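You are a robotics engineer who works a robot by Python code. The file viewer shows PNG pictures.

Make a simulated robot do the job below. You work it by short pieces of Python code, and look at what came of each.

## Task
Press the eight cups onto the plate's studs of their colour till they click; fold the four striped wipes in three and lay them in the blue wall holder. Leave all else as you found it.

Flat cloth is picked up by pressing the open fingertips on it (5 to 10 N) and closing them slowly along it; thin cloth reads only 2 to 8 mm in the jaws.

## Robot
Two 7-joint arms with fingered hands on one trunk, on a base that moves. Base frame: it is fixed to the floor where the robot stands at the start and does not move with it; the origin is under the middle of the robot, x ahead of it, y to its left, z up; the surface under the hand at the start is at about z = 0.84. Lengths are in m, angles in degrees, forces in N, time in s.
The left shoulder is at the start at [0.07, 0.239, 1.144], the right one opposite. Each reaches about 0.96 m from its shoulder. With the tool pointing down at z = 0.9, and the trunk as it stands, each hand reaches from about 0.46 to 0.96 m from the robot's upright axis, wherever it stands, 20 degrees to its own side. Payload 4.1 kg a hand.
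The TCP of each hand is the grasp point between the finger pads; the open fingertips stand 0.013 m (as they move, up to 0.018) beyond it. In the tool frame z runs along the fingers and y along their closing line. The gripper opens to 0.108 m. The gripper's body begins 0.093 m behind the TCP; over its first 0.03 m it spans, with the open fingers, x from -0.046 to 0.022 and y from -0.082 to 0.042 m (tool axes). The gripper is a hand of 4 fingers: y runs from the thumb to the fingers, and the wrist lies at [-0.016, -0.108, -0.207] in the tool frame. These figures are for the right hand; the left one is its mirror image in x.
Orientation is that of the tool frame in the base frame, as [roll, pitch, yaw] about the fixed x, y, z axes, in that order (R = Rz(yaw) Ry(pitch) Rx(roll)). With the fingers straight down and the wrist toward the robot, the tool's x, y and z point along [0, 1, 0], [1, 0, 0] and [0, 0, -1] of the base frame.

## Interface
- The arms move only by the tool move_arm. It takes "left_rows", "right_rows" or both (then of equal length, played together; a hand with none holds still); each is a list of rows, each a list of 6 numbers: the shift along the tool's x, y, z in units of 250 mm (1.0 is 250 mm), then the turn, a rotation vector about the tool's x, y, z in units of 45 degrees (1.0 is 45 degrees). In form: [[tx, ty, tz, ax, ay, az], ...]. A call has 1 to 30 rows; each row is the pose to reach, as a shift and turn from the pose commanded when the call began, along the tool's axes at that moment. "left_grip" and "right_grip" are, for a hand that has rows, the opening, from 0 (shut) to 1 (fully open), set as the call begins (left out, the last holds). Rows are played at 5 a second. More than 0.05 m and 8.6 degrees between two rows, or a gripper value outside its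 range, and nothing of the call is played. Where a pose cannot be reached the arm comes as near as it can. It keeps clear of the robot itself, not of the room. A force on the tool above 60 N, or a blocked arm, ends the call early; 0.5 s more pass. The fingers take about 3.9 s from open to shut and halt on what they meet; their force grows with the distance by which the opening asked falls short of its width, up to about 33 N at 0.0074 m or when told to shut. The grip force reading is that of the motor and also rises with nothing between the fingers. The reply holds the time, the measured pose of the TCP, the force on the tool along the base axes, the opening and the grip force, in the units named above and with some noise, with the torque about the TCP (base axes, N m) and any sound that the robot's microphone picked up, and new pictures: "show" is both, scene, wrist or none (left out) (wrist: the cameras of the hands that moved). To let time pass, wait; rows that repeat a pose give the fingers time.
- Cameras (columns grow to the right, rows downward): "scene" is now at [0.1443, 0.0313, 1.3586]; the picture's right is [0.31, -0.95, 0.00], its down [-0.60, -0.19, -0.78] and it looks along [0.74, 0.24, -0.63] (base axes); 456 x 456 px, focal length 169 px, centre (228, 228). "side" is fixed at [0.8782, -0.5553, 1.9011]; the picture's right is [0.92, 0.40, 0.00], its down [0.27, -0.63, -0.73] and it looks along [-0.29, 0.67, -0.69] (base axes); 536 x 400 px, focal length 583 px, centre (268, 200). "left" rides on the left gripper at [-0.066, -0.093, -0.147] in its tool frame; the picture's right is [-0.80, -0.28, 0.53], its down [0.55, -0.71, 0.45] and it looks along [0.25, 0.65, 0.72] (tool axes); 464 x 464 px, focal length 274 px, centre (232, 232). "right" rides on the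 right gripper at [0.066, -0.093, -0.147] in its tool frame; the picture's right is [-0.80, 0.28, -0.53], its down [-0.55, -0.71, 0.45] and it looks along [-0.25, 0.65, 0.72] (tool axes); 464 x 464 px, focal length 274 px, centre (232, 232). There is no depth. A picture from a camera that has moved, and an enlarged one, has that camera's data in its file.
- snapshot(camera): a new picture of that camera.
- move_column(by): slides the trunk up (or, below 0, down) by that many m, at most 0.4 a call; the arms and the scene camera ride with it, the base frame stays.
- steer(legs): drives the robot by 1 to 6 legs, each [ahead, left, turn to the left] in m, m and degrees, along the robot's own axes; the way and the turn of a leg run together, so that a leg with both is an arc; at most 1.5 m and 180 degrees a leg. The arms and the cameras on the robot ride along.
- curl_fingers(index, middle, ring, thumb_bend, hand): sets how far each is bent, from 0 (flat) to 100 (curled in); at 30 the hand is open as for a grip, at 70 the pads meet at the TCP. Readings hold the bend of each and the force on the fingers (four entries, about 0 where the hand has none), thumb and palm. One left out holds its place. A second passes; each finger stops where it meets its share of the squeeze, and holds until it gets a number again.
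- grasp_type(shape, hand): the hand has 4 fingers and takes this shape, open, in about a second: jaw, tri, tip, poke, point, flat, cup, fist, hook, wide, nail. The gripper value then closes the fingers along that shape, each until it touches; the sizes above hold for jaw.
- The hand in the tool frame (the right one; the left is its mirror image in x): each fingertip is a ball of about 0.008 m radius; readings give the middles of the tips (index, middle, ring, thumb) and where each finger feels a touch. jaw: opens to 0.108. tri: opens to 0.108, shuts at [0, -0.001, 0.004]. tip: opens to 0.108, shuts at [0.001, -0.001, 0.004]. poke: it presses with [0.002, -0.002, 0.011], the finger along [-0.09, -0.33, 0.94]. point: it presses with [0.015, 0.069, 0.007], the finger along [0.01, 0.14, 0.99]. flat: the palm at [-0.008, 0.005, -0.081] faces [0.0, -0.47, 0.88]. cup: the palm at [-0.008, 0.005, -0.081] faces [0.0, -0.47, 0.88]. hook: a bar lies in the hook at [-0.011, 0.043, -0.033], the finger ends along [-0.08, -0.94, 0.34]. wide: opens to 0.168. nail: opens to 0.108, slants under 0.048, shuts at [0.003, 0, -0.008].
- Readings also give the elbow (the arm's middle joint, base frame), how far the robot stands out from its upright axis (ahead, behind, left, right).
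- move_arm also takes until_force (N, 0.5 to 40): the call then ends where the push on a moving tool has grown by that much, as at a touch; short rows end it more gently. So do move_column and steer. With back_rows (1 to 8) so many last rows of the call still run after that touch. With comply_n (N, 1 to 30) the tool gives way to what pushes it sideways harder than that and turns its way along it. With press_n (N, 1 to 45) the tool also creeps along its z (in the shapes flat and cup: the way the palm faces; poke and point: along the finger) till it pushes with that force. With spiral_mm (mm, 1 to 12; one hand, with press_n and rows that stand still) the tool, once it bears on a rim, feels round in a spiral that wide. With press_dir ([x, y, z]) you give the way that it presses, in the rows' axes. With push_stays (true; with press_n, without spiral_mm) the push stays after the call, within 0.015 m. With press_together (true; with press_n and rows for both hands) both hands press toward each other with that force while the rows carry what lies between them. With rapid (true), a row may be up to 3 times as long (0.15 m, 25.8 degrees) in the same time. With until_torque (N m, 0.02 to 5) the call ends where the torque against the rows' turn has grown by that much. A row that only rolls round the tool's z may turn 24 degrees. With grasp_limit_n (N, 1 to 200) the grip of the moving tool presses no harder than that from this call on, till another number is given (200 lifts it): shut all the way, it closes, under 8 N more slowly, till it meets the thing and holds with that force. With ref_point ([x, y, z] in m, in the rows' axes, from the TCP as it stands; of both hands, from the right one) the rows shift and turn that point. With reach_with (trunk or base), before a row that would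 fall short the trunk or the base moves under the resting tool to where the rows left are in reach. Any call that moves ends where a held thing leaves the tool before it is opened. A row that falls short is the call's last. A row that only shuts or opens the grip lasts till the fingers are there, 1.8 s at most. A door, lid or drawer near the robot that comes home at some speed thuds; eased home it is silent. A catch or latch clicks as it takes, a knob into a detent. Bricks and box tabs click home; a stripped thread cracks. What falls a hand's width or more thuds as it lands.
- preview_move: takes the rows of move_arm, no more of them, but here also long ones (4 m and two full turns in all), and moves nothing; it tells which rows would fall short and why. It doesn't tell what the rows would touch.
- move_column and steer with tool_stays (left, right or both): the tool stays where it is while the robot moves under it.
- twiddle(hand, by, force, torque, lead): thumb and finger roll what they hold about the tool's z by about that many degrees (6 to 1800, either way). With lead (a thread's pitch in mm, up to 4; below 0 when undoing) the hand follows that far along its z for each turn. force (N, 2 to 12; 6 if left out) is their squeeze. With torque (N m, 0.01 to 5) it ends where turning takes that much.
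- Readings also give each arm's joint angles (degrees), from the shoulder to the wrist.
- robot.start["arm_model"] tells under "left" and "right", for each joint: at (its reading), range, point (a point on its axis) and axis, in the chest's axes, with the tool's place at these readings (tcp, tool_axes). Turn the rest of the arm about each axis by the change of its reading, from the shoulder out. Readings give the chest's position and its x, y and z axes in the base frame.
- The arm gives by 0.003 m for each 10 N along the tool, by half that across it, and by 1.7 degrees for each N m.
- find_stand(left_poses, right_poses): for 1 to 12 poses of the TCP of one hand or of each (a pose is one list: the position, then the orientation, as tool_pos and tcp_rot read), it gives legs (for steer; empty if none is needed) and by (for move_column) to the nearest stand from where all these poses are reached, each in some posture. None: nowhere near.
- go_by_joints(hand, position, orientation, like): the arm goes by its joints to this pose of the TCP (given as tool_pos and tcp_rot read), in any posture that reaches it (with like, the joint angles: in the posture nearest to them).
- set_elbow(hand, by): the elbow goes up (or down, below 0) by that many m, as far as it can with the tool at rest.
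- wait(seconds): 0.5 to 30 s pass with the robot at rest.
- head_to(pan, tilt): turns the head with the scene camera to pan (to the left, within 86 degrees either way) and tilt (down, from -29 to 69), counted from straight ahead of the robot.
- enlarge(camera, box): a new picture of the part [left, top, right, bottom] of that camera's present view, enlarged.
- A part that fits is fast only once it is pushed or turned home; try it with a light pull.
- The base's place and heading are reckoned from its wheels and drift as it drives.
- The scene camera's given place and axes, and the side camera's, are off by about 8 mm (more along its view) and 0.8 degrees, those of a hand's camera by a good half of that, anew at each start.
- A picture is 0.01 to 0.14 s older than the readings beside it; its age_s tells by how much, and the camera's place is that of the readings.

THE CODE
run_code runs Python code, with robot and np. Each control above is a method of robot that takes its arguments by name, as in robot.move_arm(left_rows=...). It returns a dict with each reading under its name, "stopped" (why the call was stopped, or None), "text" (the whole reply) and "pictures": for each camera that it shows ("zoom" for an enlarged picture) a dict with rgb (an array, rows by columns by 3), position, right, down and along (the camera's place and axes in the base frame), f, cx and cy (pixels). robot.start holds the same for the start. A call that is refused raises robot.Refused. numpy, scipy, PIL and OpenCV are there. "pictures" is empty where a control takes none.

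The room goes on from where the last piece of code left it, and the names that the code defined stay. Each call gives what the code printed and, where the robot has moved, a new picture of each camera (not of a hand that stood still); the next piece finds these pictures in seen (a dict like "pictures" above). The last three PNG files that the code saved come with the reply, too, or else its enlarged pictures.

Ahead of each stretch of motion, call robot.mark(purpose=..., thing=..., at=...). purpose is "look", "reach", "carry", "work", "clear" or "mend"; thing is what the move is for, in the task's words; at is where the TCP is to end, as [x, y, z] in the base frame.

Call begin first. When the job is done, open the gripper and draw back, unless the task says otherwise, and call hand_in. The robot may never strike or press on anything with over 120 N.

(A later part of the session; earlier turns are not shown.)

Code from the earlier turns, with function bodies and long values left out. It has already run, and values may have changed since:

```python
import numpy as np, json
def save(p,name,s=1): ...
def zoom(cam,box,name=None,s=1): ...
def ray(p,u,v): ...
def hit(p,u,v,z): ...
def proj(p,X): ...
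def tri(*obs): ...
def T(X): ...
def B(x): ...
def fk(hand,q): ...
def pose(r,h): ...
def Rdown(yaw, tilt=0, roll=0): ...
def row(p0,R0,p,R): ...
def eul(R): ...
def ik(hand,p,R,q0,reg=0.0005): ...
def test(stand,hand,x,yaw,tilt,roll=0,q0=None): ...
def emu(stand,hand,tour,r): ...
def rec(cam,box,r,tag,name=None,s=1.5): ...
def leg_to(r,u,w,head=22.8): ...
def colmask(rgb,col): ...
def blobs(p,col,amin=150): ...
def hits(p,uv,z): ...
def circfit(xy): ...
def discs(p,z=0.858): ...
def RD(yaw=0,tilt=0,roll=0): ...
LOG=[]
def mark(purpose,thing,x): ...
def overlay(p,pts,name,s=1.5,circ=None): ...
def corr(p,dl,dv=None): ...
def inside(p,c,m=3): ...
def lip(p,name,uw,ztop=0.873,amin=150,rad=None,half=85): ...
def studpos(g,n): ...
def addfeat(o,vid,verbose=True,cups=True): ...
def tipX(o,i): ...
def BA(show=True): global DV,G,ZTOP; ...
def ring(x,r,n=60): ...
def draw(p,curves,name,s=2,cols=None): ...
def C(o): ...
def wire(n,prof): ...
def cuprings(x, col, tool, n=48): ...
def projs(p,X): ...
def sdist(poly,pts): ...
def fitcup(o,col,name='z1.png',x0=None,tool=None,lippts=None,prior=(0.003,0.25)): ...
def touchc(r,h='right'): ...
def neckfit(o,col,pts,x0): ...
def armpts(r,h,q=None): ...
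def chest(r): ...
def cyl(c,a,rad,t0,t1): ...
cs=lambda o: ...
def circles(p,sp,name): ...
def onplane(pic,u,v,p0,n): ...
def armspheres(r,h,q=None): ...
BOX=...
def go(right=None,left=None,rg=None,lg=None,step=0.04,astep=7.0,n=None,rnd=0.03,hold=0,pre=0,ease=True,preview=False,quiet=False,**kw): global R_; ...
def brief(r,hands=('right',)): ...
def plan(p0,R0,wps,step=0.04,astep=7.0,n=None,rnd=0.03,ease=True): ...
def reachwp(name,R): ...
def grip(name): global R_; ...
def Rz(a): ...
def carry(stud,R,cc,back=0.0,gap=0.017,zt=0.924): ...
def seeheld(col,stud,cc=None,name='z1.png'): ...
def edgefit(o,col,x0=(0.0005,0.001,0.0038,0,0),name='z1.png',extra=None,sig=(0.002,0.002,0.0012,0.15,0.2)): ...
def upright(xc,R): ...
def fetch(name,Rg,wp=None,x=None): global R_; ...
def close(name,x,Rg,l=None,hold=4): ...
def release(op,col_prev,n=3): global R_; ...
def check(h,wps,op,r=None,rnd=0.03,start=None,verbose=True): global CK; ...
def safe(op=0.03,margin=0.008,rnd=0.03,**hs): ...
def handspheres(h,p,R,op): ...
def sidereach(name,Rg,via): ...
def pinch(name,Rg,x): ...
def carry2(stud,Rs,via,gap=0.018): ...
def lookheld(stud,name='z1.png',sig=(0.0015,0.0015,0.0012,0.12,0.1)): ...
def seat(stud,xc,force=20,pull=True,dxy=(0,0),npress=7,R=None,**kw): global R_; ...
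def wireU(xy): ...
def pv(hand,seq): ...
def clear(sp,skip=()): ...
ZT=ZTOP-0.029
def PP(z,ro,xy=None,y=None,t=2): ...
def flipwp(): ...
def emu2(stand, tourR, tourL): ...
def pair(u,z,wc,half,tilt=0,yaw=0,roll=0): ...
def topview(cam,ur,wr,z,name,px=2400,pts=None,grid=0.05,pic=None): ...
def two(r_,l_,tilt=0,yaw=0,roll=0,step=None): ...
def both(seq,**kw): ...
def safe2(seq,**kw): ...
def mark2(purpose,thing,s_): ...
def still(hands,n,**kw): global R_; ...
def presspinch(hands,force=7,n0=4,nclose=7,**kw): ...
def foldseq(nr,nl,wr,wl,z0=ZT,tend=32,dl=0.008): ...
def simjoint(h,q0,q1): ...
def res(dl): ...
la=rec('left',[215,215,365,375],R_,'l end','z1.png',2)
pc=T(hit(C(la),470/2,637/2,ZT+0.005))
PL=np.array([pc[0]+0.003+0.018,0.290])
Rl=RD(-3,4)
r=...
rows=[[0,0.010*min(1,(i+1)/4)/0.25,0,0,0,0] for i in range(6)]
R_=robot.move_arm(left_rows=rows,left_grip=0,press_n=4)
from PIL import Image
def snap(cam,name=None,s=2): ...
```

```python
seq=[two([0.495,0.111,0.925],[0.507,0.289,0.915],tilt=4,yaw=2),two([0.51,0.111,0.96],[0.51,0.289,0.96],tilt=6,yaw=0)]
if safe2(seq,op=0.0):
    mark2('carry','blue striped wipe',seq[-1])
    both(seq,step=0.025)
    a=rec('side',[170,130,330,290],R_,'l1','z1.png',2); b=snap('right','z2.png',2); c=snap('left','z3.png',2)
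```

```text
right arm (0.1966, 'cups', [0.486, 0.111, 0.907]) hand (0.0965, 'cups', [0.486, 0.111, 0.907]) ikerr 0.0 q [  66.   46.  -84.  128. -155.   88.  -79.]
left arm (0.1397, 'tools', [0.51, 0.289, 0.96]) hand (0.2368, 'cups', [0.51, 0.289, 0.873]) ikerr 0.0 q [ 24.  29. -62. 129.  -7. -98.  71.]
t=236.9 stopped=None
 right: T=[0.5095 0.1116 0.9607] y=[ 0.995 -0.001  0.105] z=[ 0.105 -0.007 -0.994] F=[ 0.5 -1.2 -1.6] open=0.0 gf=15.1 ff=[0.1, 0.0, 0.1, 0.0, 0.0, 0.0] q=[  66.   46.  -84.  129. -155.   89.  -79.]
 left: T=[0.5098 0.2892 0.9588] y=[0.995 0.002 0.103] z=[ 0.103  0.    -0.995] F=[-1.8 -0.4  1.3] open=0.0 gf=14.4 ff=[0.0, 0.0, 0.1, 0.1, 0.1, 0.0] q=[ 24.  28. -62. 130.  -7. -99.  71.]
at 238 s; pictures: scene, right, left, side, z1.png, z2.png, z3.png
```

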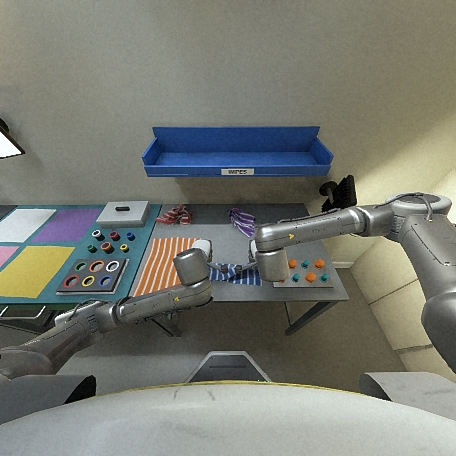

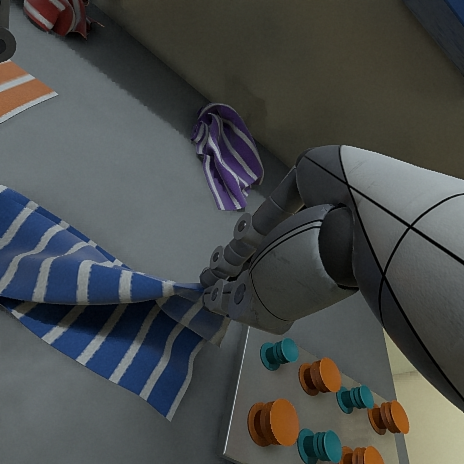

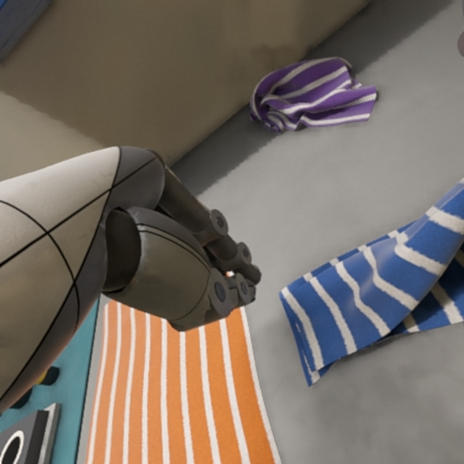

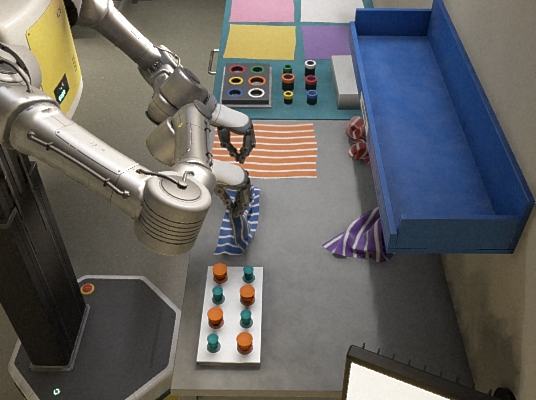

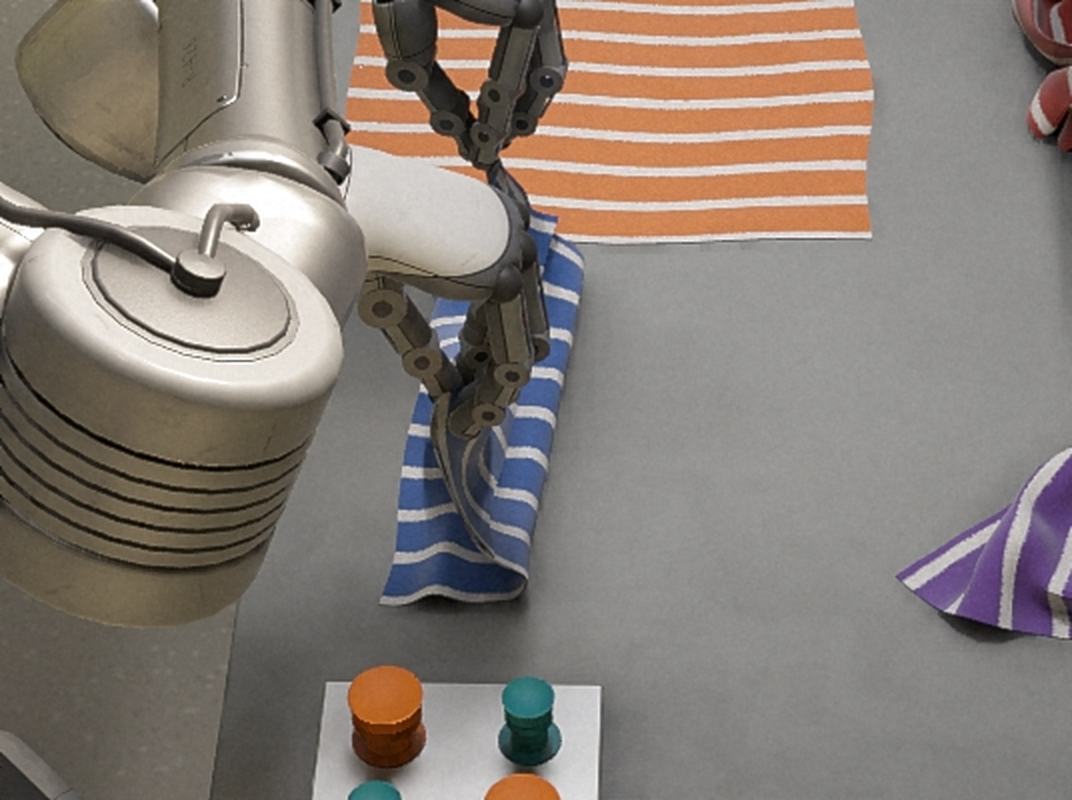

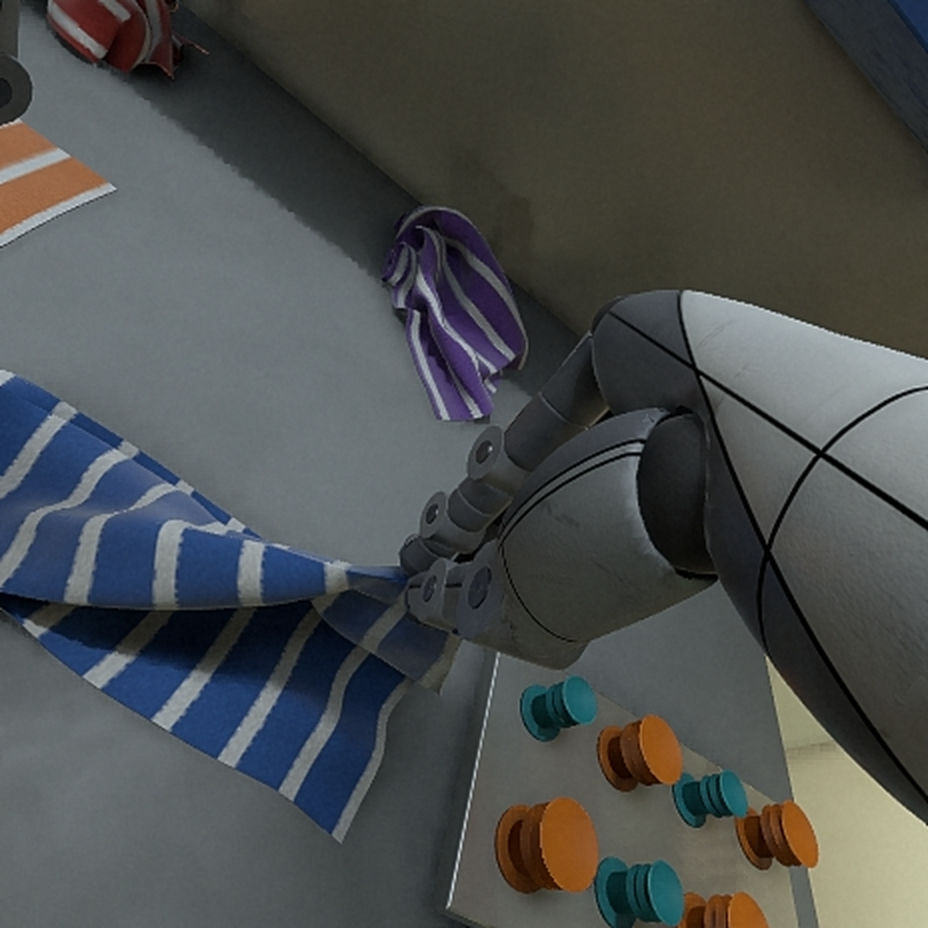

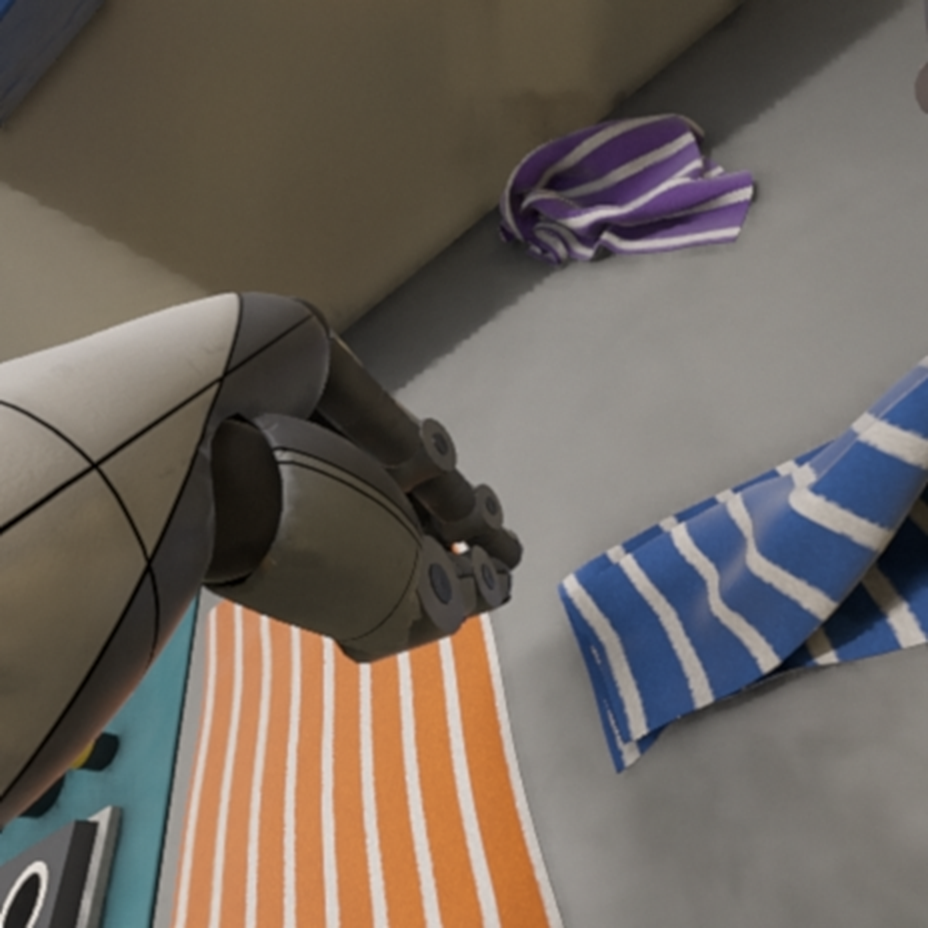

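```python
for r in LOG[-22:]:
    s='%.1f '%r['time_s']
    for h in('right','left'):
        if h+'_tool_pos' in r:
            p,Rm=pose(r,h); s+=f"| {h[0]} {T(p).round(3)} tz={T(Rm[:,2]).round(2)} op={r[h+'_opening']:.3f} gf={r[h+'_grip_force']:.0f} Fz={r[h+'_ft_force'][2]:.1f} "
    print(s)
pl,_=topview('left',(0.42,0.60),(0.16,0.36),ZT+0.006,'z1.png',px=4000,grid=0.02)
rec('left',[260,200,464,404],R_,'bl','z2.png',1.2)
rec('scene',[195,245,275,300],R_,'bl','z3.png',1.5)
```

```text
182.6 | r [0.607 0.089 0.874] tz=[ 0.03  0.   -1.  ] op=0.000 gf=14 Fz=-2.0 | l [0.619 0.273 0.855] tz=[ 0. -0. -1.] op=0.045 gf=0 Fz=0.3 
184.0 | r [0.607 0.089 0.874] tz=[ 0.03  0.   -1.  ] op=0.000 gf=16 Fz=-2.1 | l [0.619 0.273 0.852] tz=[ 0. -0. -1.] op=0.047 gf=0 Fz=6.8 
188.3 | r [0.607 0.089 0.875] tz=[ 0.03  0.   -1.  ] op=0.000 gf=15 Fz=-1.9 | l [0.619 0.273 0.854] tz=[ 0. -0. -1.] op=0.000 gf=15 Fz=7.4 
192.2 | r [0.613 0.094 0.935] tz=[ 0.18  0.   -0.98] op=0.000 gf=15 Fz=-0.5 | l [0.612 0.279 0.932] tz=[ 0.17  0.   -0.99] op=0.000 gf=15 Fz=1.2 
197.0 | r [0.479 0.108 0.869] tz=[ 0.53  0.   -0.85] op=0.000 gf=15 Fz=1.1 | l [0.492 0.297 0.869] tz=[ 0.53 -0.   -0.85] op=0.000 gf=14 Fz=1.5 
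199.0 | r [0.48  0.107 0.873] tz=[ 0.53 -0.01 -0.85] op=0.032 gf=0 Fz=-0.4 | l [0.494 0.297 0.873] tz=[ 0.53  0.   -0.85] op=0.034 gf=0 Fz=1.1 
200.7 | r [0.51  0.084 0.925] tz=[ 0.14 -0.   -0.99] op=0.032 gf=0 Fz=-1.1 | l [0.514 0.314 0.924] tz=[ 0.14 -0.01 -0.99] op=0.034 gf=0 Fz=0.7 
204.7 | r [0.505 0.108 0.859] tz=[ 0.01 -0.   -1.  ] op=0.041 gf=0 Fz=1.5 | l [0.52  0.298 0.858] tz=[ 0.01  0.01 -1.  ] op=0.044 gf=0 Fz=1.0 
206.0 | r [0.505 0.108 0.855] tz=[ 0.01 -0.   -1.  ] op=0.043 gf=0 Fz=4.3 | l [0.52  0.298 0.854] tz=[ 0.01  0.01 -1.  ] op=0.042 gf=0 Fz=7.9 
206.9 | r [0.505 0.109 0.855] tz=[ 0.01 -0.   -1.  ] op=0.043 gf=0 Fz=5.5 | l [0.52  0.298 0.854] tz=[ 0.01  0.01 -1.  ] op=0.045 gf=0 Fz=6.2 
210.8 | r [0.505 0.109 0.857] tz=[ 0. -0. -1.] op=0.000 gf=15 Fz=8.1 | l [0.521 0.298 0.854] tz=[ 0.01  0.   -1.  ] op=0.008 gf=15 Fz=7.9 
212.7 | r [0.505 0.106 0.898] tz=[ 0. -0. -1.] op=0.000 gf=15 Fz=-0.6 | l [0.519 0.3   0.898] tz=[-0.01  0.   -1.  ] op=0.005 gf=15 Fz=-0.7 
214.2 | r [0.505 0.108 0.859] tz=[ 0. -0. -1.] op=0.000 gf=16 Fz=4.5 | l [0.516 0.296 0.858] tz=[-0.01 -0.   -1.  ] op=0.005 gf=15 Fz=0.6 
215.3 | r [0.505 0.108 0.859] tz=[ 0. -0. -1.] op=0.000 gf=16 Fz=4.5 | l [0.516 0.296 0.856] tz=[-0.01 -0.   -1.  ] op=0.005 gf=15 Fz=2.8 
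218.4 | r [0.505 0.108 0.856] tz=[ 0. -0. -1.] op=0.052 gf=0 Fz=2.9 | l [0.516 0.296 0.854] tz=[-0. -0. -1.] op=0.052 gf=0 Fz=3.4 
219.9 | r [0.505 0.093 0.904] tz=[ 0.    0.01 -1.  ] op=0.052 gf=0 Fz=-0.4 | l [0.519 0.312 0.903] tz=[-0. -0. -1.] op=0.052 gf=0 Fz=-1.0 
221.7 | r [0.458 0.112 0.857] tz=[-0. -0. -1.] op=0.032 gf=0 Fz=1.2 | l [0.491 0.293 0.858] tz=[-0.  0. -1.] op=0.033 gf=0 Fz=1.7 
223.7 | r [0.472 0.112 0.858] tz=[ 0.01  0.   -1.  ] op=0.000 gf=15 Fz=1.6 | l [0.504 0.293 0.857] tz=[ 0.01 -0.   -1.  ] op=0.000 gf=0 Fz=1.1 
225.4 | r [0.478 0.11  0.89 ] tz=[-0.01  0.   -1.  ] op=0.000 gf=14 Fz=-0.8 | l [0.504 0.296 0.89 ] tz=[ 0.01 -0.   -1.  ] op=0.000 gf=3 Fz=-0.3 
231.2 | r [0.478 0.111 0.889] tz=[-0.01 -0.   -1.  ] op=0.000 gf=15 Fz=-0.5 | l [0.501 0.29  0.857] tz=[ 0.06  0.   -1.  ] op=0.023 gf=0 Fz=0.3 
232.4 | r [0.478 0.11  0.889] tz=[-0.01  0.   -1.  ] op=0.000 gf=15 Fz=-0.5 | l [0.501 0.29  0.855] tz=[ 0.06 -0.   -1.  ] op=0.022 gf=0 Fz=3.2 
236.9 | r [0.51  0.112 0.961] tz=[ 0.1  -0.01 -0.99] op=0.000 gf=15 Fz=-1.6 | l [0.51  0.289 0.959] tz=[ 0.1   0.   -0.99] op=0.000 gf=14 Fz=1.3
at 238 s; pictures: z1.png, z2.png, z3.png
```

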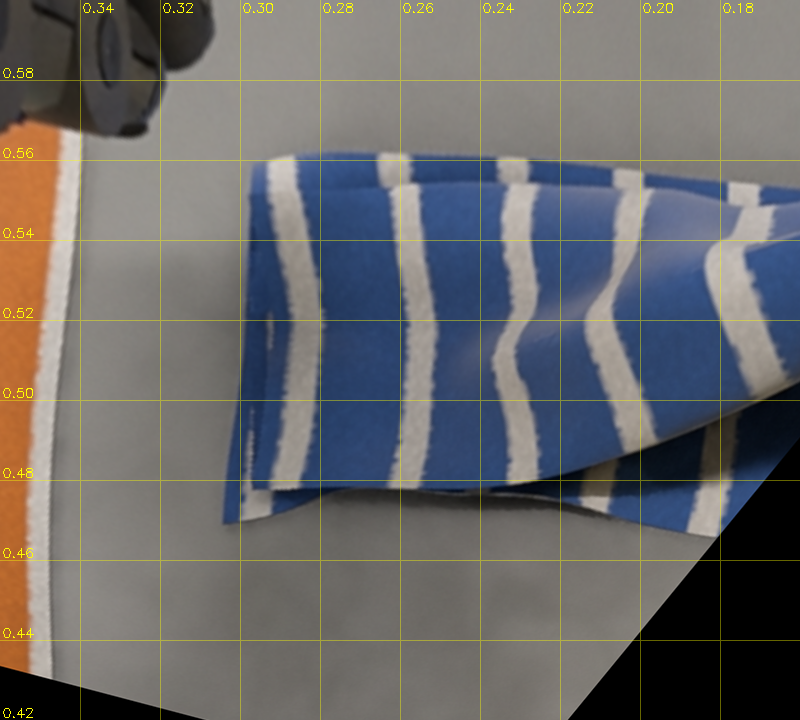

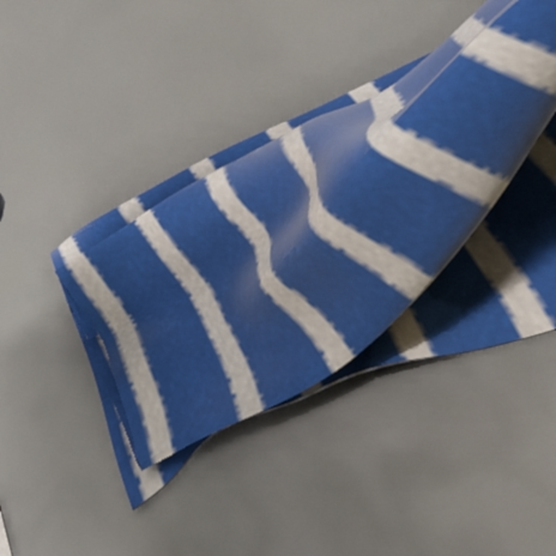

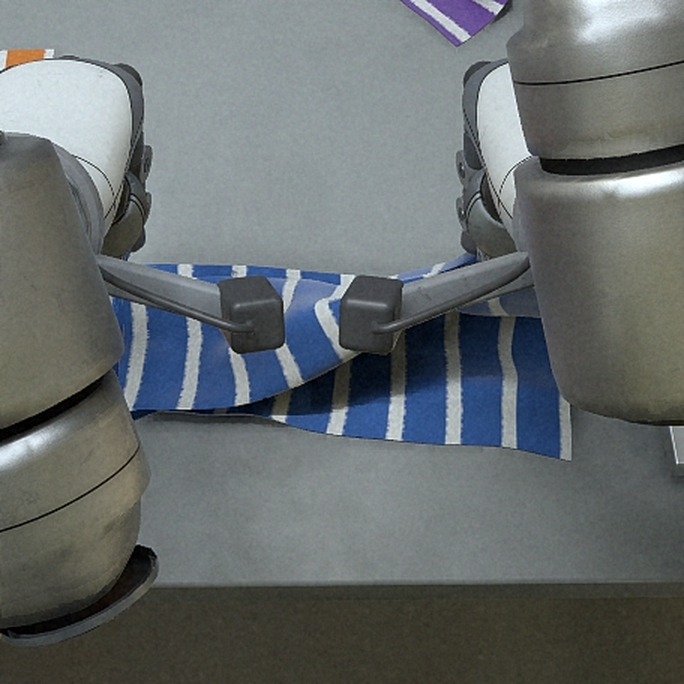

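```python
w=[(B([0.514,0.285,0.90]),RD(0,2)),(B([0.515,0.272,0.858]),RD(0,0),0.02)]
if safe(op=0.04,left=w):
    mark('mend','blue striped wipe',[0.515,0.272,0.855])
    go(left=w,lg=0.38,step=0.025)
    rec('left',[180,200,400,420],R_,'bl','z1.png',1.2)
```

```text
left arm (0.1355, 'table', [0.515, 0.272, 0.858]) hand (0.2102, 'cups', [0.515, 0.272, 0.858]) ikerr 0.0 q [ 21.  26. -64. 114.  -6. -86.  73.]
t=240.1 stopped=None
 left: T=[0.5156 0.2717 0.858 ] y=[1.    0.002 0.007] z=[ 0.007  0.004 -1.   ] F=[-1.   1.5  1.2] open=0.0388 gf=0.0 ff=[0.1, 0.0, 0.0, 0.0, 0.0, 0.0] q=[ 21.  26. -65. 115.  -7. -87.  74.]
at 241 s; pictures: scene, left, side, z1.png
```

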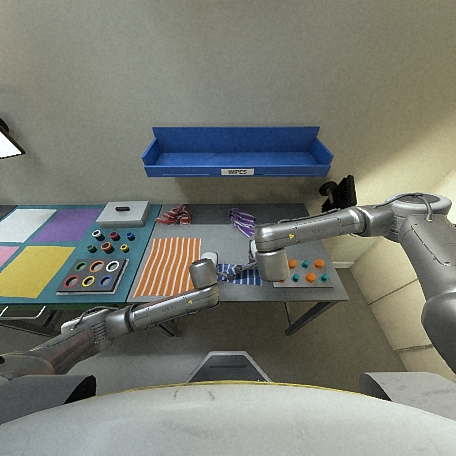

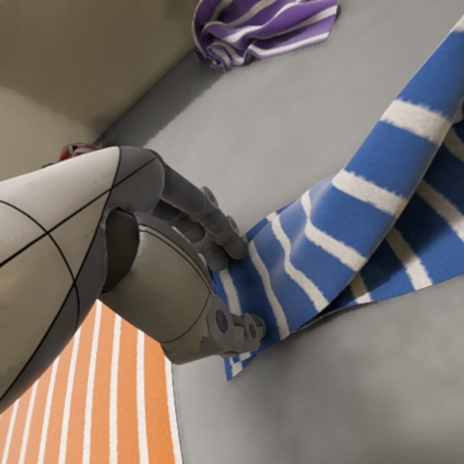

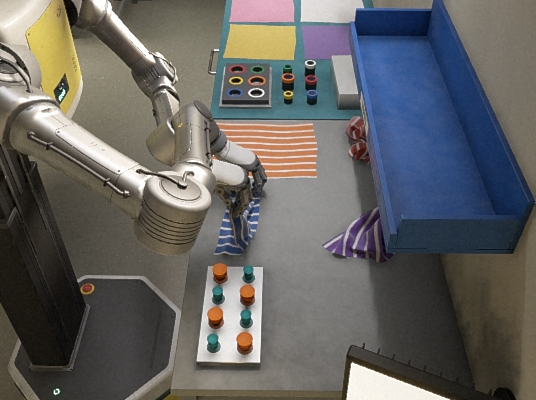

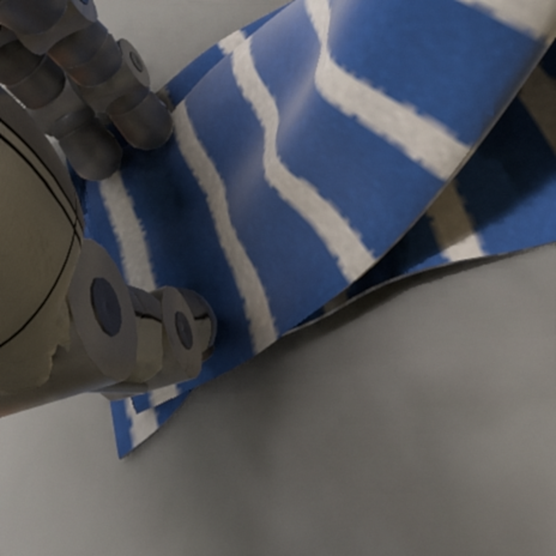

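```python
presspinch(['left'],7,n0=3)
rec('left',[180,200,400,420],R_,'bl','z1.png',1.2)
seq=[two([0.51,0.103,0.96],[0.516,0.277,0.895],tilt=4),two([0.515,0.095,0.97],[0.52,0.283,0.95],tilt=6)]
if safe2(seq,op=0.0):
    mark2('carry','blue striped wipe',seq[-1])
    both(seq,step=0.02)
    a=rec('side',[170,130,330,290],R_,'l1','z2.png',2); c=snap('left','z3.png',2)
```

```text
t=245.3 stopped=None
 left: T=[0.5159 0.2717 0.8556] y=[1.    0.002 0.01 ] z=[ 0.01   0.004 -1.   ] F=[-1.   1.6  4.4] open=0.0392 gf=0.0 ff=[0.0, 0.1, 0.1, 0.0, 0.0, 0.0] q=[ 21.  26. -65. 114.  -7. -86.  74.]
  [left_mean force]: [-1.41, 1.05, 3.12]
t=246.5 stopped=None
 left: T=[0.5164 0.2716 0.8552] y=[1.    0.002 0.012] z=[ 0.012  0.005 -1.   ] F=[-1.2  1.9  7.9] open=0.0408 gf=0.1 ff=[0.0, 0.0, 0.1, 0.0, 0.1, 0.0] q=[ 21.  26. -65. 114.  -7. -86.  74.]
  [left_mean force]: [-1.65, 1.31, 6.42]
t=250.5 stopped=None
 left: T=[0.5157 0.2713 0.8555] y=[1.    0.002 0.003] z=[ 0.003  0.003 -1.   ] F=[-0.6  2.1  6.6] open=0.0 gf=14.7 ff=[0.0, 0.0, 0.1, 0.0, 0.0, 0.0] q=[ 21.  26. -65. 114.  -6. -87.  73.]
  [left_mean force]: [-1.23, 1.52, 6.4]
right arm (0.2357, 'cups', [0.511, 0.102, 0.962]) hand (0.1302, 'cups', [0.511, 0.102, 0.962]) ikerr 0.0 q [  67.   49.  -84.  129. -154.   86.  -80.]
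left arm (0.14, 'tools', [0.52, 0.283, 0.95]) hand (0.2189, 'cups', [0.516, 0.274, 0.874]) ikerr 0.0 q [ 24.  28. -62. 126.  -7. -96.  71.]
t=252.4 stopped=None
 right: T=[0.5162 0.0952 0.9694] y=[ 0.994 -0.002  0.106] z=[ 0.106  0.003 -0.994] F=[-1.2  1.  -2. ] open=0.0 gf=15.1 ff=[0.0, 0.0, 0.1, 0.0, 0.1, 0.0] q=[  66.   50.  -84.  130. -154.   86.  -80.]
 left: T=[0.5199 0.2834 0.9476] y=[0.995 0.002 0.103] z=[ 0.103 -0.003 -0.995] F=[-2.2  0.9  1.2] open=0.0 gf=14.8 ff=[0.0, 0.0, 0.0, 0.0, 0.1, 0.0] q=[ 23.  28. -62. 127.  -8. -96.  71.]
at 252 s; pictures: scene, right, left, side, z1.png, z2.png, z3.png
```

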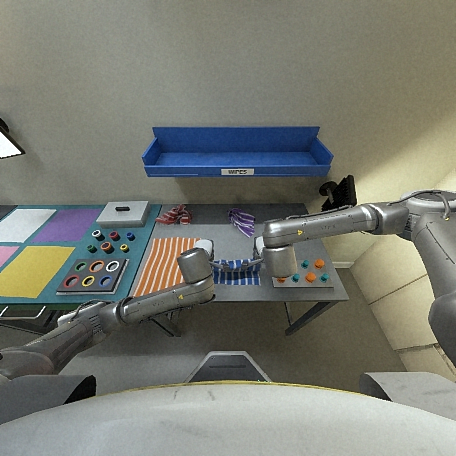

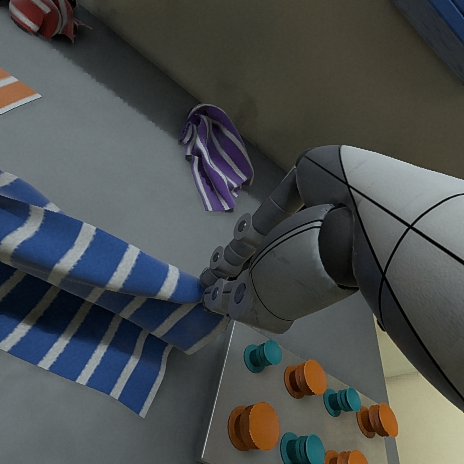

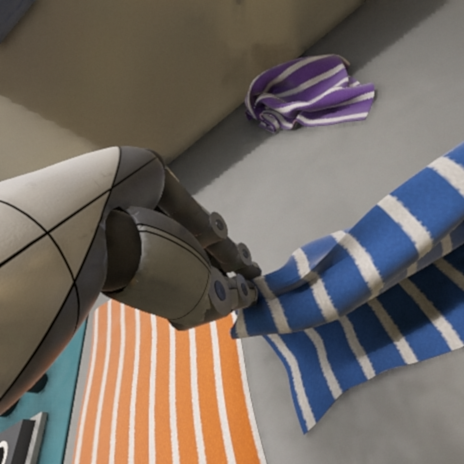

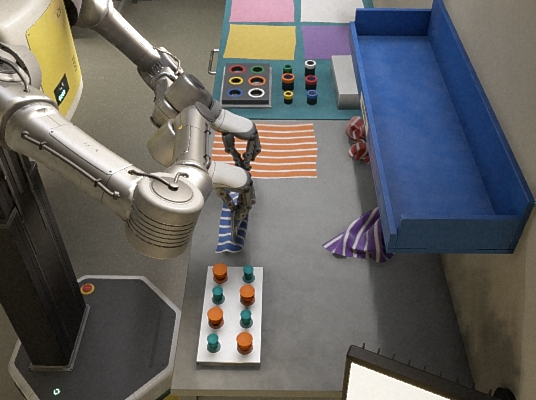

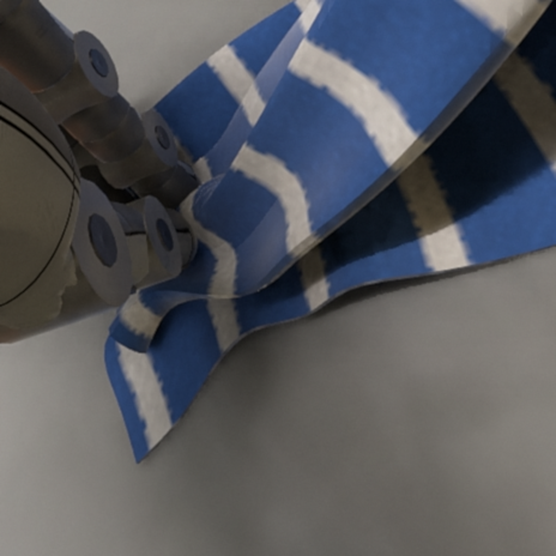

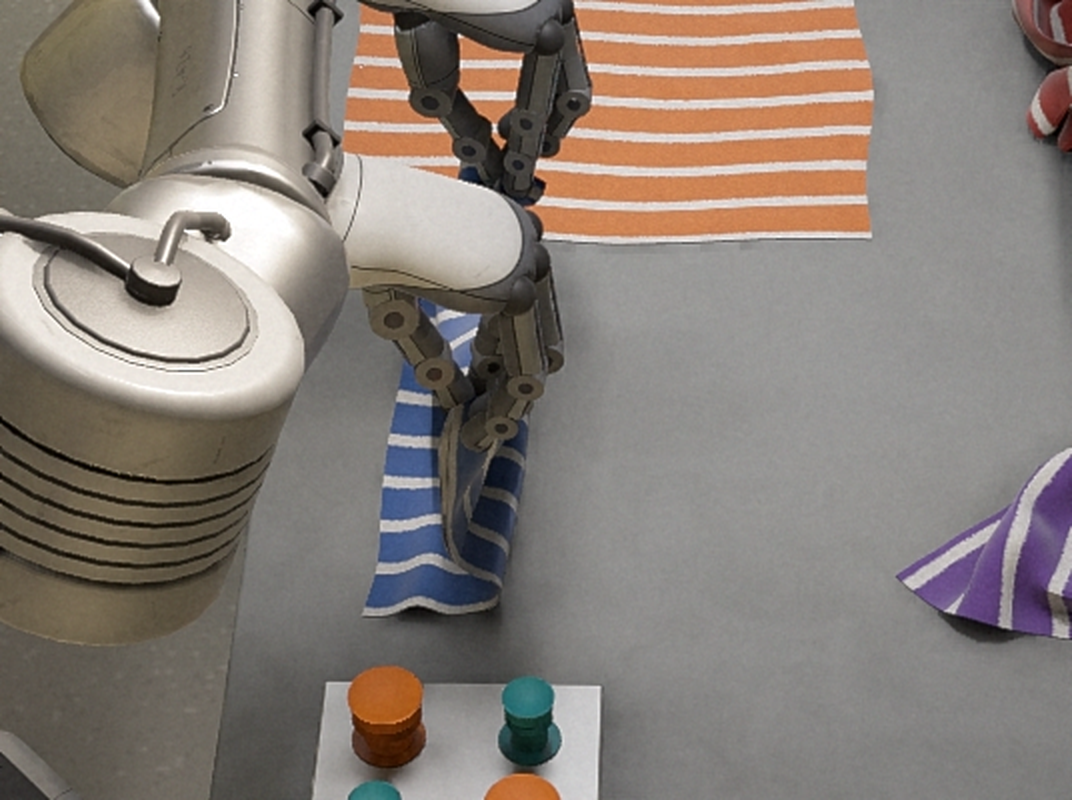

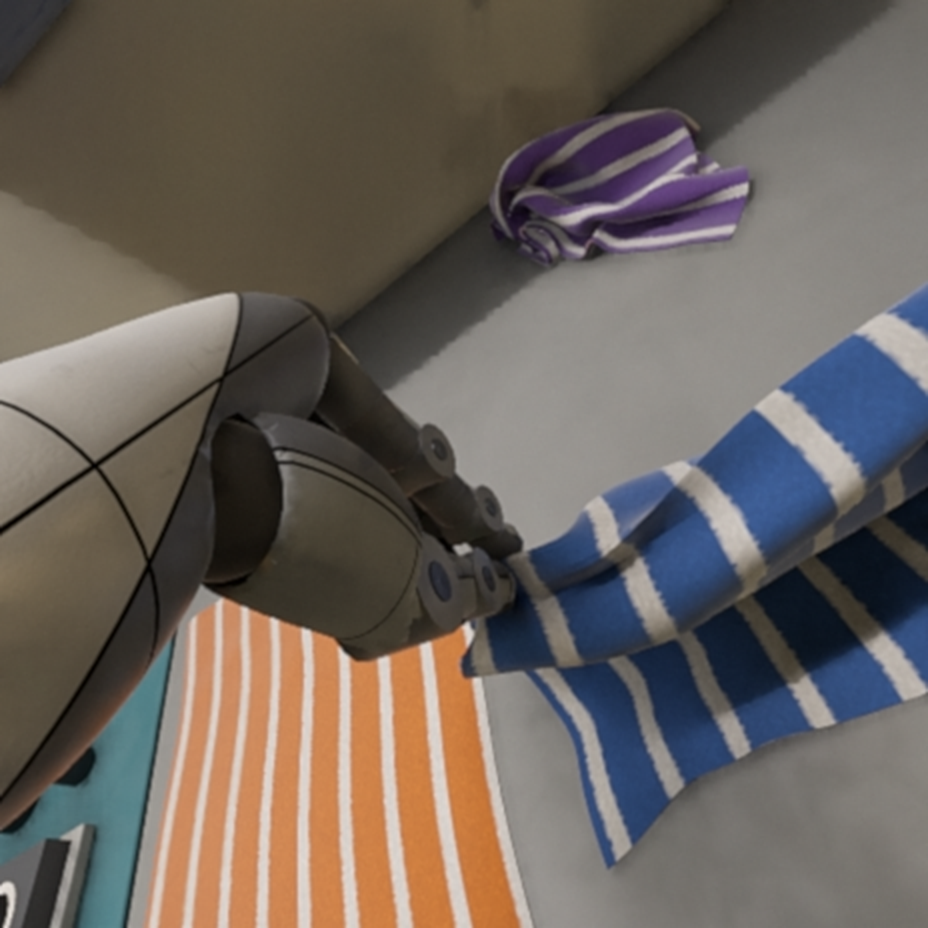

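```python
ZH=1.170
def drape_tour(u0,wc,half=0.094,zf=ZH):
    pts=[(u0,zf+0.25,20),(u0,zf+0.185,22),(u0+0.05,zf+0.15,25),(u0+0.10,zf+0.10,28),(u0+0.08,zf+0.075,27),(u0+0.045,zf+0.05,26),(u0+0.02,zf+0.027,25)]
    pr=[pair(u,z,wc,half,t) for u,z,t in pts]
    return [p[0] for p in pr],[p[1] for p in pr]
print(R_['trunk travel left (down, up)'],chest(R_)[0],T(list(R_['robot x, y, heading'][:2])+[0]),R_['stands out'])
for st in [(0.105,0.045,1.339),(0.105,0.12,1.339),(0.105,0.19,1.339),(0.105,0.045,1.42),(0.105,0.19,1.42),(0.06,0.045,1.42),(0.06,0.045,1.339)]:
    tr,tl=drape_tour(0.845,0.045)
    print(st,emu2(st,tr,tl))
```

```text
[-0.846, 0.094] [-0.055   0.2071  1.339 ] [0.0237 0.2119 0.    ] [0.54, 0.29, 0.45, 0.52]
(0.105, 0.045, 1.339) ['every row is in reach']
(0.105, 0.12, 1.339) ['every row is in reach']
(0.105, 0.19, 1.339) ['every row is in reach']
(0.105, 0.045, 1.42) ['every row is in reach']
(0.105, 0.19, 1.42) ['every row is in reach']
(0.06, 0.045, 1.42) ['every row is in reach']
(0.06, 0.045, 1.339) ['every row is in reach']
at 252 s; pictures: scene, side
```

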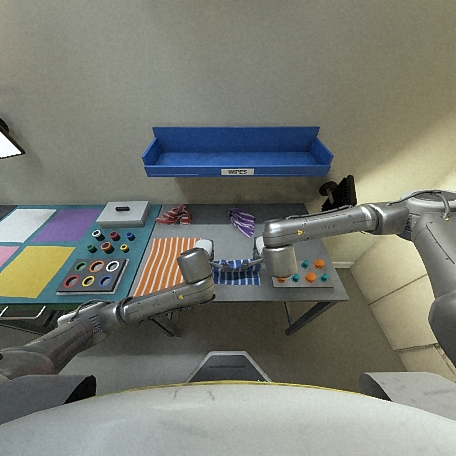

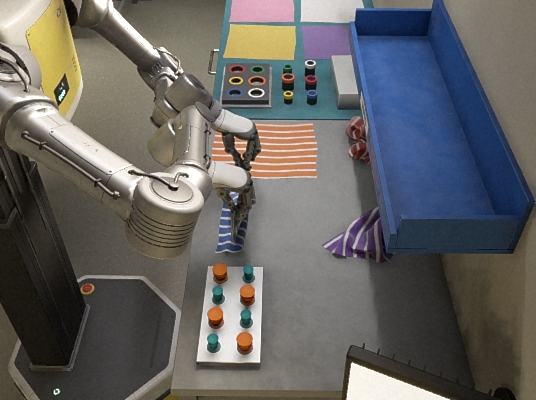

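```python
for wc in (0.045,0.06,0.35):
  for st in [(0.0237,0.212,1.339),(0.06,0.212,1.339),(0.08,0.212,1.339)]:
    tr,tl=drape_tour(0.845,wc)
    print(wc,st,emu2(st,tr,tl))
seq=[two([0.53,0.094,1.08],[0.535,0.284,1.065],tilt=8),two([0.66,0.06,1.33],[0.665,0.25,1.315],tilt=18),two([0.76,0.0,1.425],[0.765,0.19,1.41],tilt=20)]
print(safe2(seq,op=0.0))
```

```text
0.045 (0.0237, 0.212, 1.339) ['every row is in reach']
0.045 (0.06, 0.212, 1.339) ['every row is in reach']
0.045 (0.08, 0.212, 1.339) ['every row is in reach']
0.06 (0.0237, 0.212, 1.339) ['every row is in reach']
0.06 (0.06, 0.212, 1.339) ['every row is in reach']
0.06 (0.08, 0.212, 1.339) ['every row is in reach']
0.35 (0.0237, 0.212, 1.339) ['every row is in reach']
0.35 (0.06, 0.212, 1.339) ['every row is in reach']
0.35 (0.08, 0.212, 1.339) ['every row is in reach']
right arm (0.254, 'cups', [0.519, 0.095, 0.989]) hand (0.1481, 'cups', [0.519, 0.095, 0.989]) ikerr 0.0 q [  98.   66.  -62.   87. -113.   71. -134.]
left arm (0.1323, 'tools', [0.53, 0.284, 1.026]) hand (0.1406, 'holder lip', [0.634, 0.258, 1.256]) ikerr 0.0 q [ 88.  26. -47.  93.  34. -99.  66.]
True
at 252 s; pictures: scene, side
```

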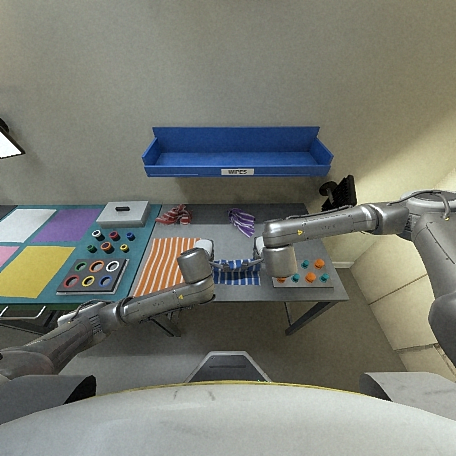

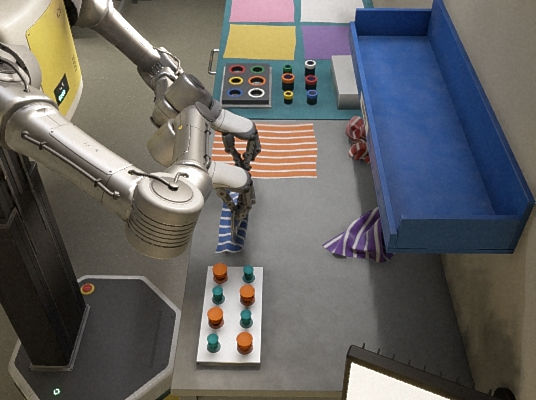

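```python
def trace(h,wps,op=0.0,r=None):
    r=r or R_; st=None
    for w in wps:
        c=check(h,[w],op,r=r,start=st,verbose=False); st=CK
        print(h[0],T(w[0]).round(3),'clear',round(c,3),'q',CK[2].round())
wc=0.06
seq=[two([0.53,0.094,1.08],[0.535,0.284,1.065],tilt=8),two([0.66,0.04,1.33],[0.665,0.23,1.315],tilt=18),two([0.76,wc-0.085,1.425],[0.765,wc+0.105,1.41],tilt=20)]
tr,tl=drape_tour(0.845,wc)
trace('right',[s[0] for s in seq]+[(B(p),Rm) for p,Rm in tr])
trace('left',[s[1] for s in seq]+[(B(p),Rm) for p,Rm in tl])
print([(j['range']) for j in robot.start['arm_model']['right']['joints']] if 'joints' in robot.start['arm_model']['right'] else robot.start['arm_model']['right'])
```

```text
r [0.53  0.094 1.08 ] clear 0.147 q [  77.   55.  -76.  133. -140.   89.  -83.]
r [0.66 0.04 1.33] clear 0.152 q [  94.   69.  -65.  113. -119.   77. -112.]
r [ 0.76  -0.025  1.425] clear 0.162 q [  97.   68.  -63.   87. -111.   69. -136.]
r [ 0.845 -0.034  1.42 ] clear 0.113 q [  96.   59.  -63.   67. -111.   63. -148.]
r [ 0.845 -0.034  1.355] clear 0.113 q [  91.   61.  -65.   75. -117.   57. -140.]
r [ 0.895 -0.034  1.32 ] clear 0.068 q [  88.   56.  -65.   66. -120.   50. -141.]
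r [ 0.945 -0.034  1.27 ] clear 0.021 q [  84.   49.  -66.   55. -124.   40. -143.]
r [ 0.925 -0.034  1.245] clear 0.029 q [  82.   52.  -66.   62. -127.   41. -137.]
r [ 0.89  -0.034  1.22 ] clear 0.035 q [  80.   56.  -67.   72. -132.   45. -130.]
r [ 0.865 -0.034  1.197] clear 0.009 q [  78.   58.  -67.   79. -135.   47. -125.]
l [0.535 0.284 1.065] clear 0.132 q [  33.   25.  -54.  136.    1. -112.   67.]
l [0.665 0.23  1.315] clear 0.141 q [  74.   31.  -48.  120.   31. -111.   76.]
l [0.765 0.165 1.41 ] clear 0.147 q [ 90.  23. -49.  90.  34. -99.  67.]
l [0.845 0.154 1.42 ] clear 0.113 q [ 95.  19. -52.  67.  35. -85.  60.]
l [0.845 0.154 1.355] clear 0.113 q [ 88.  19. -54.  74.  29. -83.  65.]
l [0.895 0.154 1.32 ] clear 0.068 q [ 87.  16. -58.  63.  25. -72.  65.]
l [0.945 0.154 1.27 ] clear 0.021 q [ 86.  11. -62.  47.  22. -58.  67.]
l [0.925 0.154 1.245] clear 0.029 q [ 82.  13. -62.  55.  19. -62.  69.]
l [0.89  0.154 1.22 ] clear 0.035 q [ 78.  16. -62.  66.  16. -68.  72.]
l [0.865 0.154 1.197] clear 0.009 q [ 75.  17. -62.  73.  15. -72.  74.]
{'at': [80.76, 30.87, -49.11, 92.9, -129.99, 99.13, -114.66], 'range': [[-66.0, 170.0], [-23.0, 147.0], [-147.0, 147.0], [2.0, 144.0], [-164.0, 164.0], [-115.0, 115.0], [-172.0, 172.0]], 'point': [[0.0659, -0.1678, 0.0002], [0.0873, -0.236, 0.0176], [0.1975, -0.2672, 0.0089], [0.4634, -0.3123, 0.0003], [0.5185, -0.2248, 0.0385], [0.5233, 0.0037, 0.0877], [0.5567, 0.0038, 0.0439]], 'axis': [[-0.0011, -0.9559, 0.2937], [-0.1571, -0.2899, -0.9441], [0.9593, -0.2719, -0.0762], [-0.0348, -0.3814, 0.9238], [0.2313, 0.8962, 0.3787], [-0.7225, 0.4189, -0.55], [0.6065, 0.0023, -0.7951]], 'slides': [False, False, False, False, False, False, False], 'tcp': [0.6328, 0.0205, -0.1186], 'tool_axes': [[0.0, 1.0, 0.0029], [1.0, 0.0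, 0.0059], [0.0059, 0.003, -1.0]]}
at 252 s; pictures: none, as the robot has not moved
```

```python
wc=0.06
seq=[two([0.525,0.094,1.08],[0.535,0.284,1.06],tilt=8),two([0.63,0.045,1.33],[0.64,0.235,1.31],tilt=16),two([0.73,wc-0.075,1.445],[0.74,wc+0.115,1.425],tilt=20),two([0.845,wc-0.095,1.42],[0.855,wc+0.095,1.40],tilt=20,step=0.028)]
if safe2(seq,op=0.0,rnd=0.06):
    mark2('carry','blue striped wipe',seq[-1])
    both(seq,step=0.04,rnd=0.06)
    a=rec('side',[290,20,536,260],R_,'l1','z1.png',2); b=rec('scene',[190,70,330,210],R_,'l1','z2.png',1.5)
```

```text
right arm (0.2547, 'cups', [0.518, 0.095, 0.989]) hand (0.1129, 'wall', [0.845, -0.035, 1.42]) ikerr 0.0 q [  96.   59.  -62.   67. -111.   63. -148.]
left arm (0.1323, 'tools', [0.531, 0.283, 1.027]) hand (0.1029, 'wall', [0.855, 0.155, 1.4]) ikerr 0.0 q [ 95.  20. -56.  67.  37. -81.  62.]
t=257.7 stopped=None
 right: T=[ 0.8432 -0.0337  1.4213] y=[0.939 0.001 0.344] z=[ 0.344  0.002 -0.939] F=[ 0.1 -0.7 -1.2] open=0.0 gf=15.2 ff=[0.0, 0.1, 0.0, 0.1, 0.0, 0.0] q=[  96.   61.  -62.   69. -111.   64. -147.]
 left: T=[0.8546 0.1548 1.3998] y=[0.94  0.    0.342] z=[ 0.342  0.004 -0.94 ] F=[-3.3  0.1  1.4] open=0.0 gf=14.6 ff=[0.0, 0.0, 0.1, 0.0, 0.0, 0.0] q=[100.  24. -66.  70.  45. -79.  68.]
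at 259 s; pictures: scene, right, left, side, z1.png, z2.png
```

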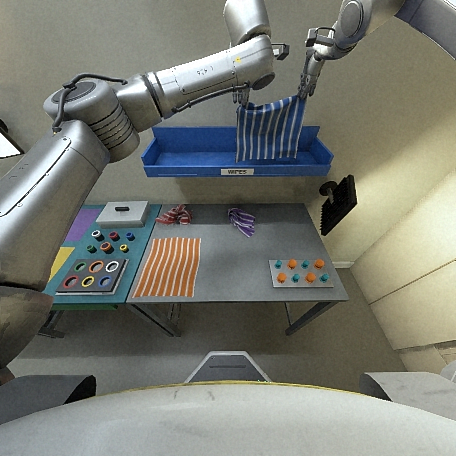

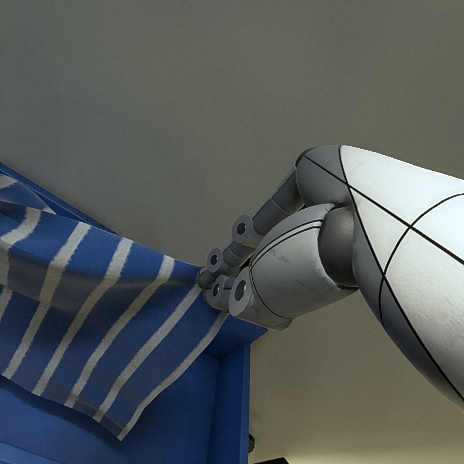

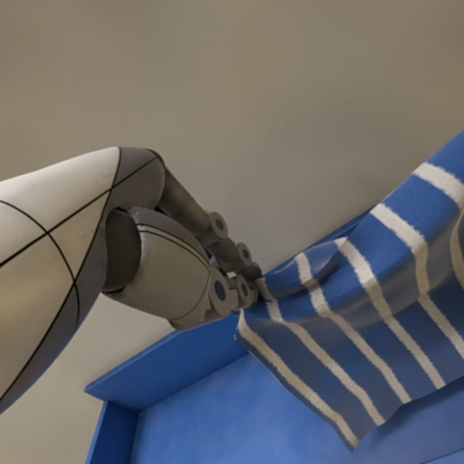

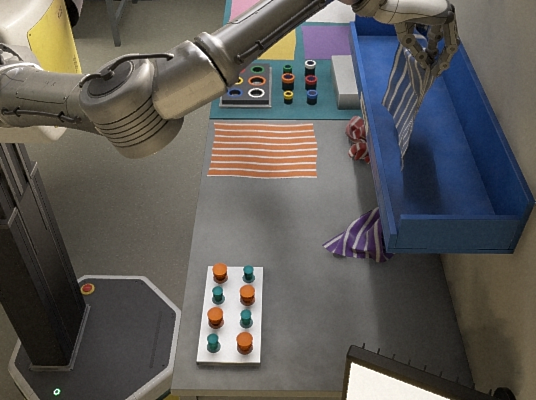

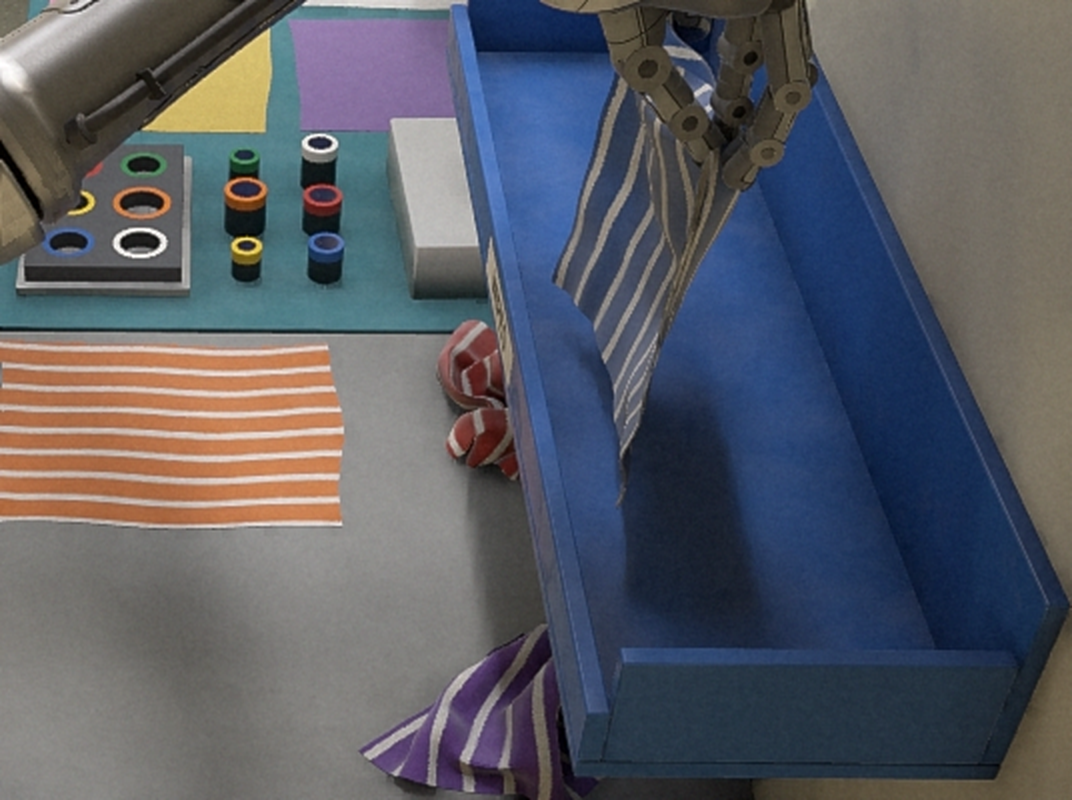

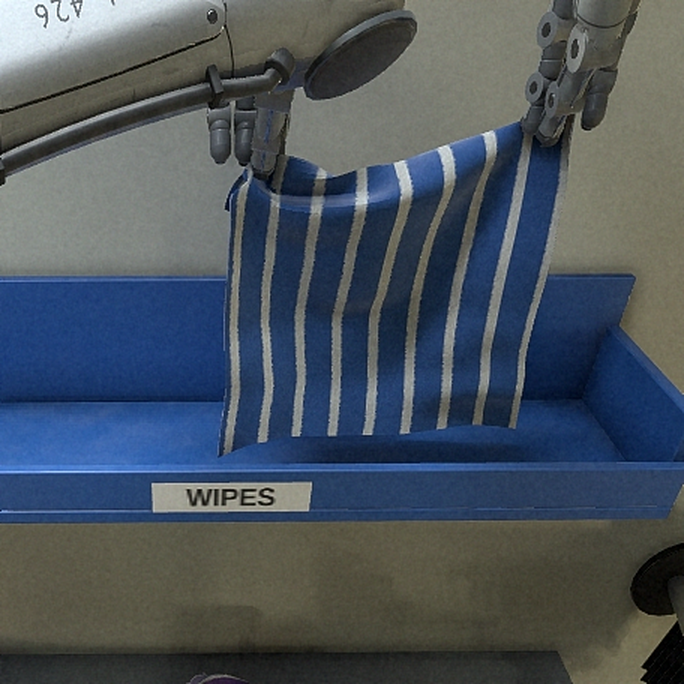

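```python
def tri2(*obs):
    out=tri([(C(p),x/s,y/s) for p,x,y,s in obs]) 
    return out
```

```text
(*obs)
at 259 s; pictures: none, as the robot has not moved
```

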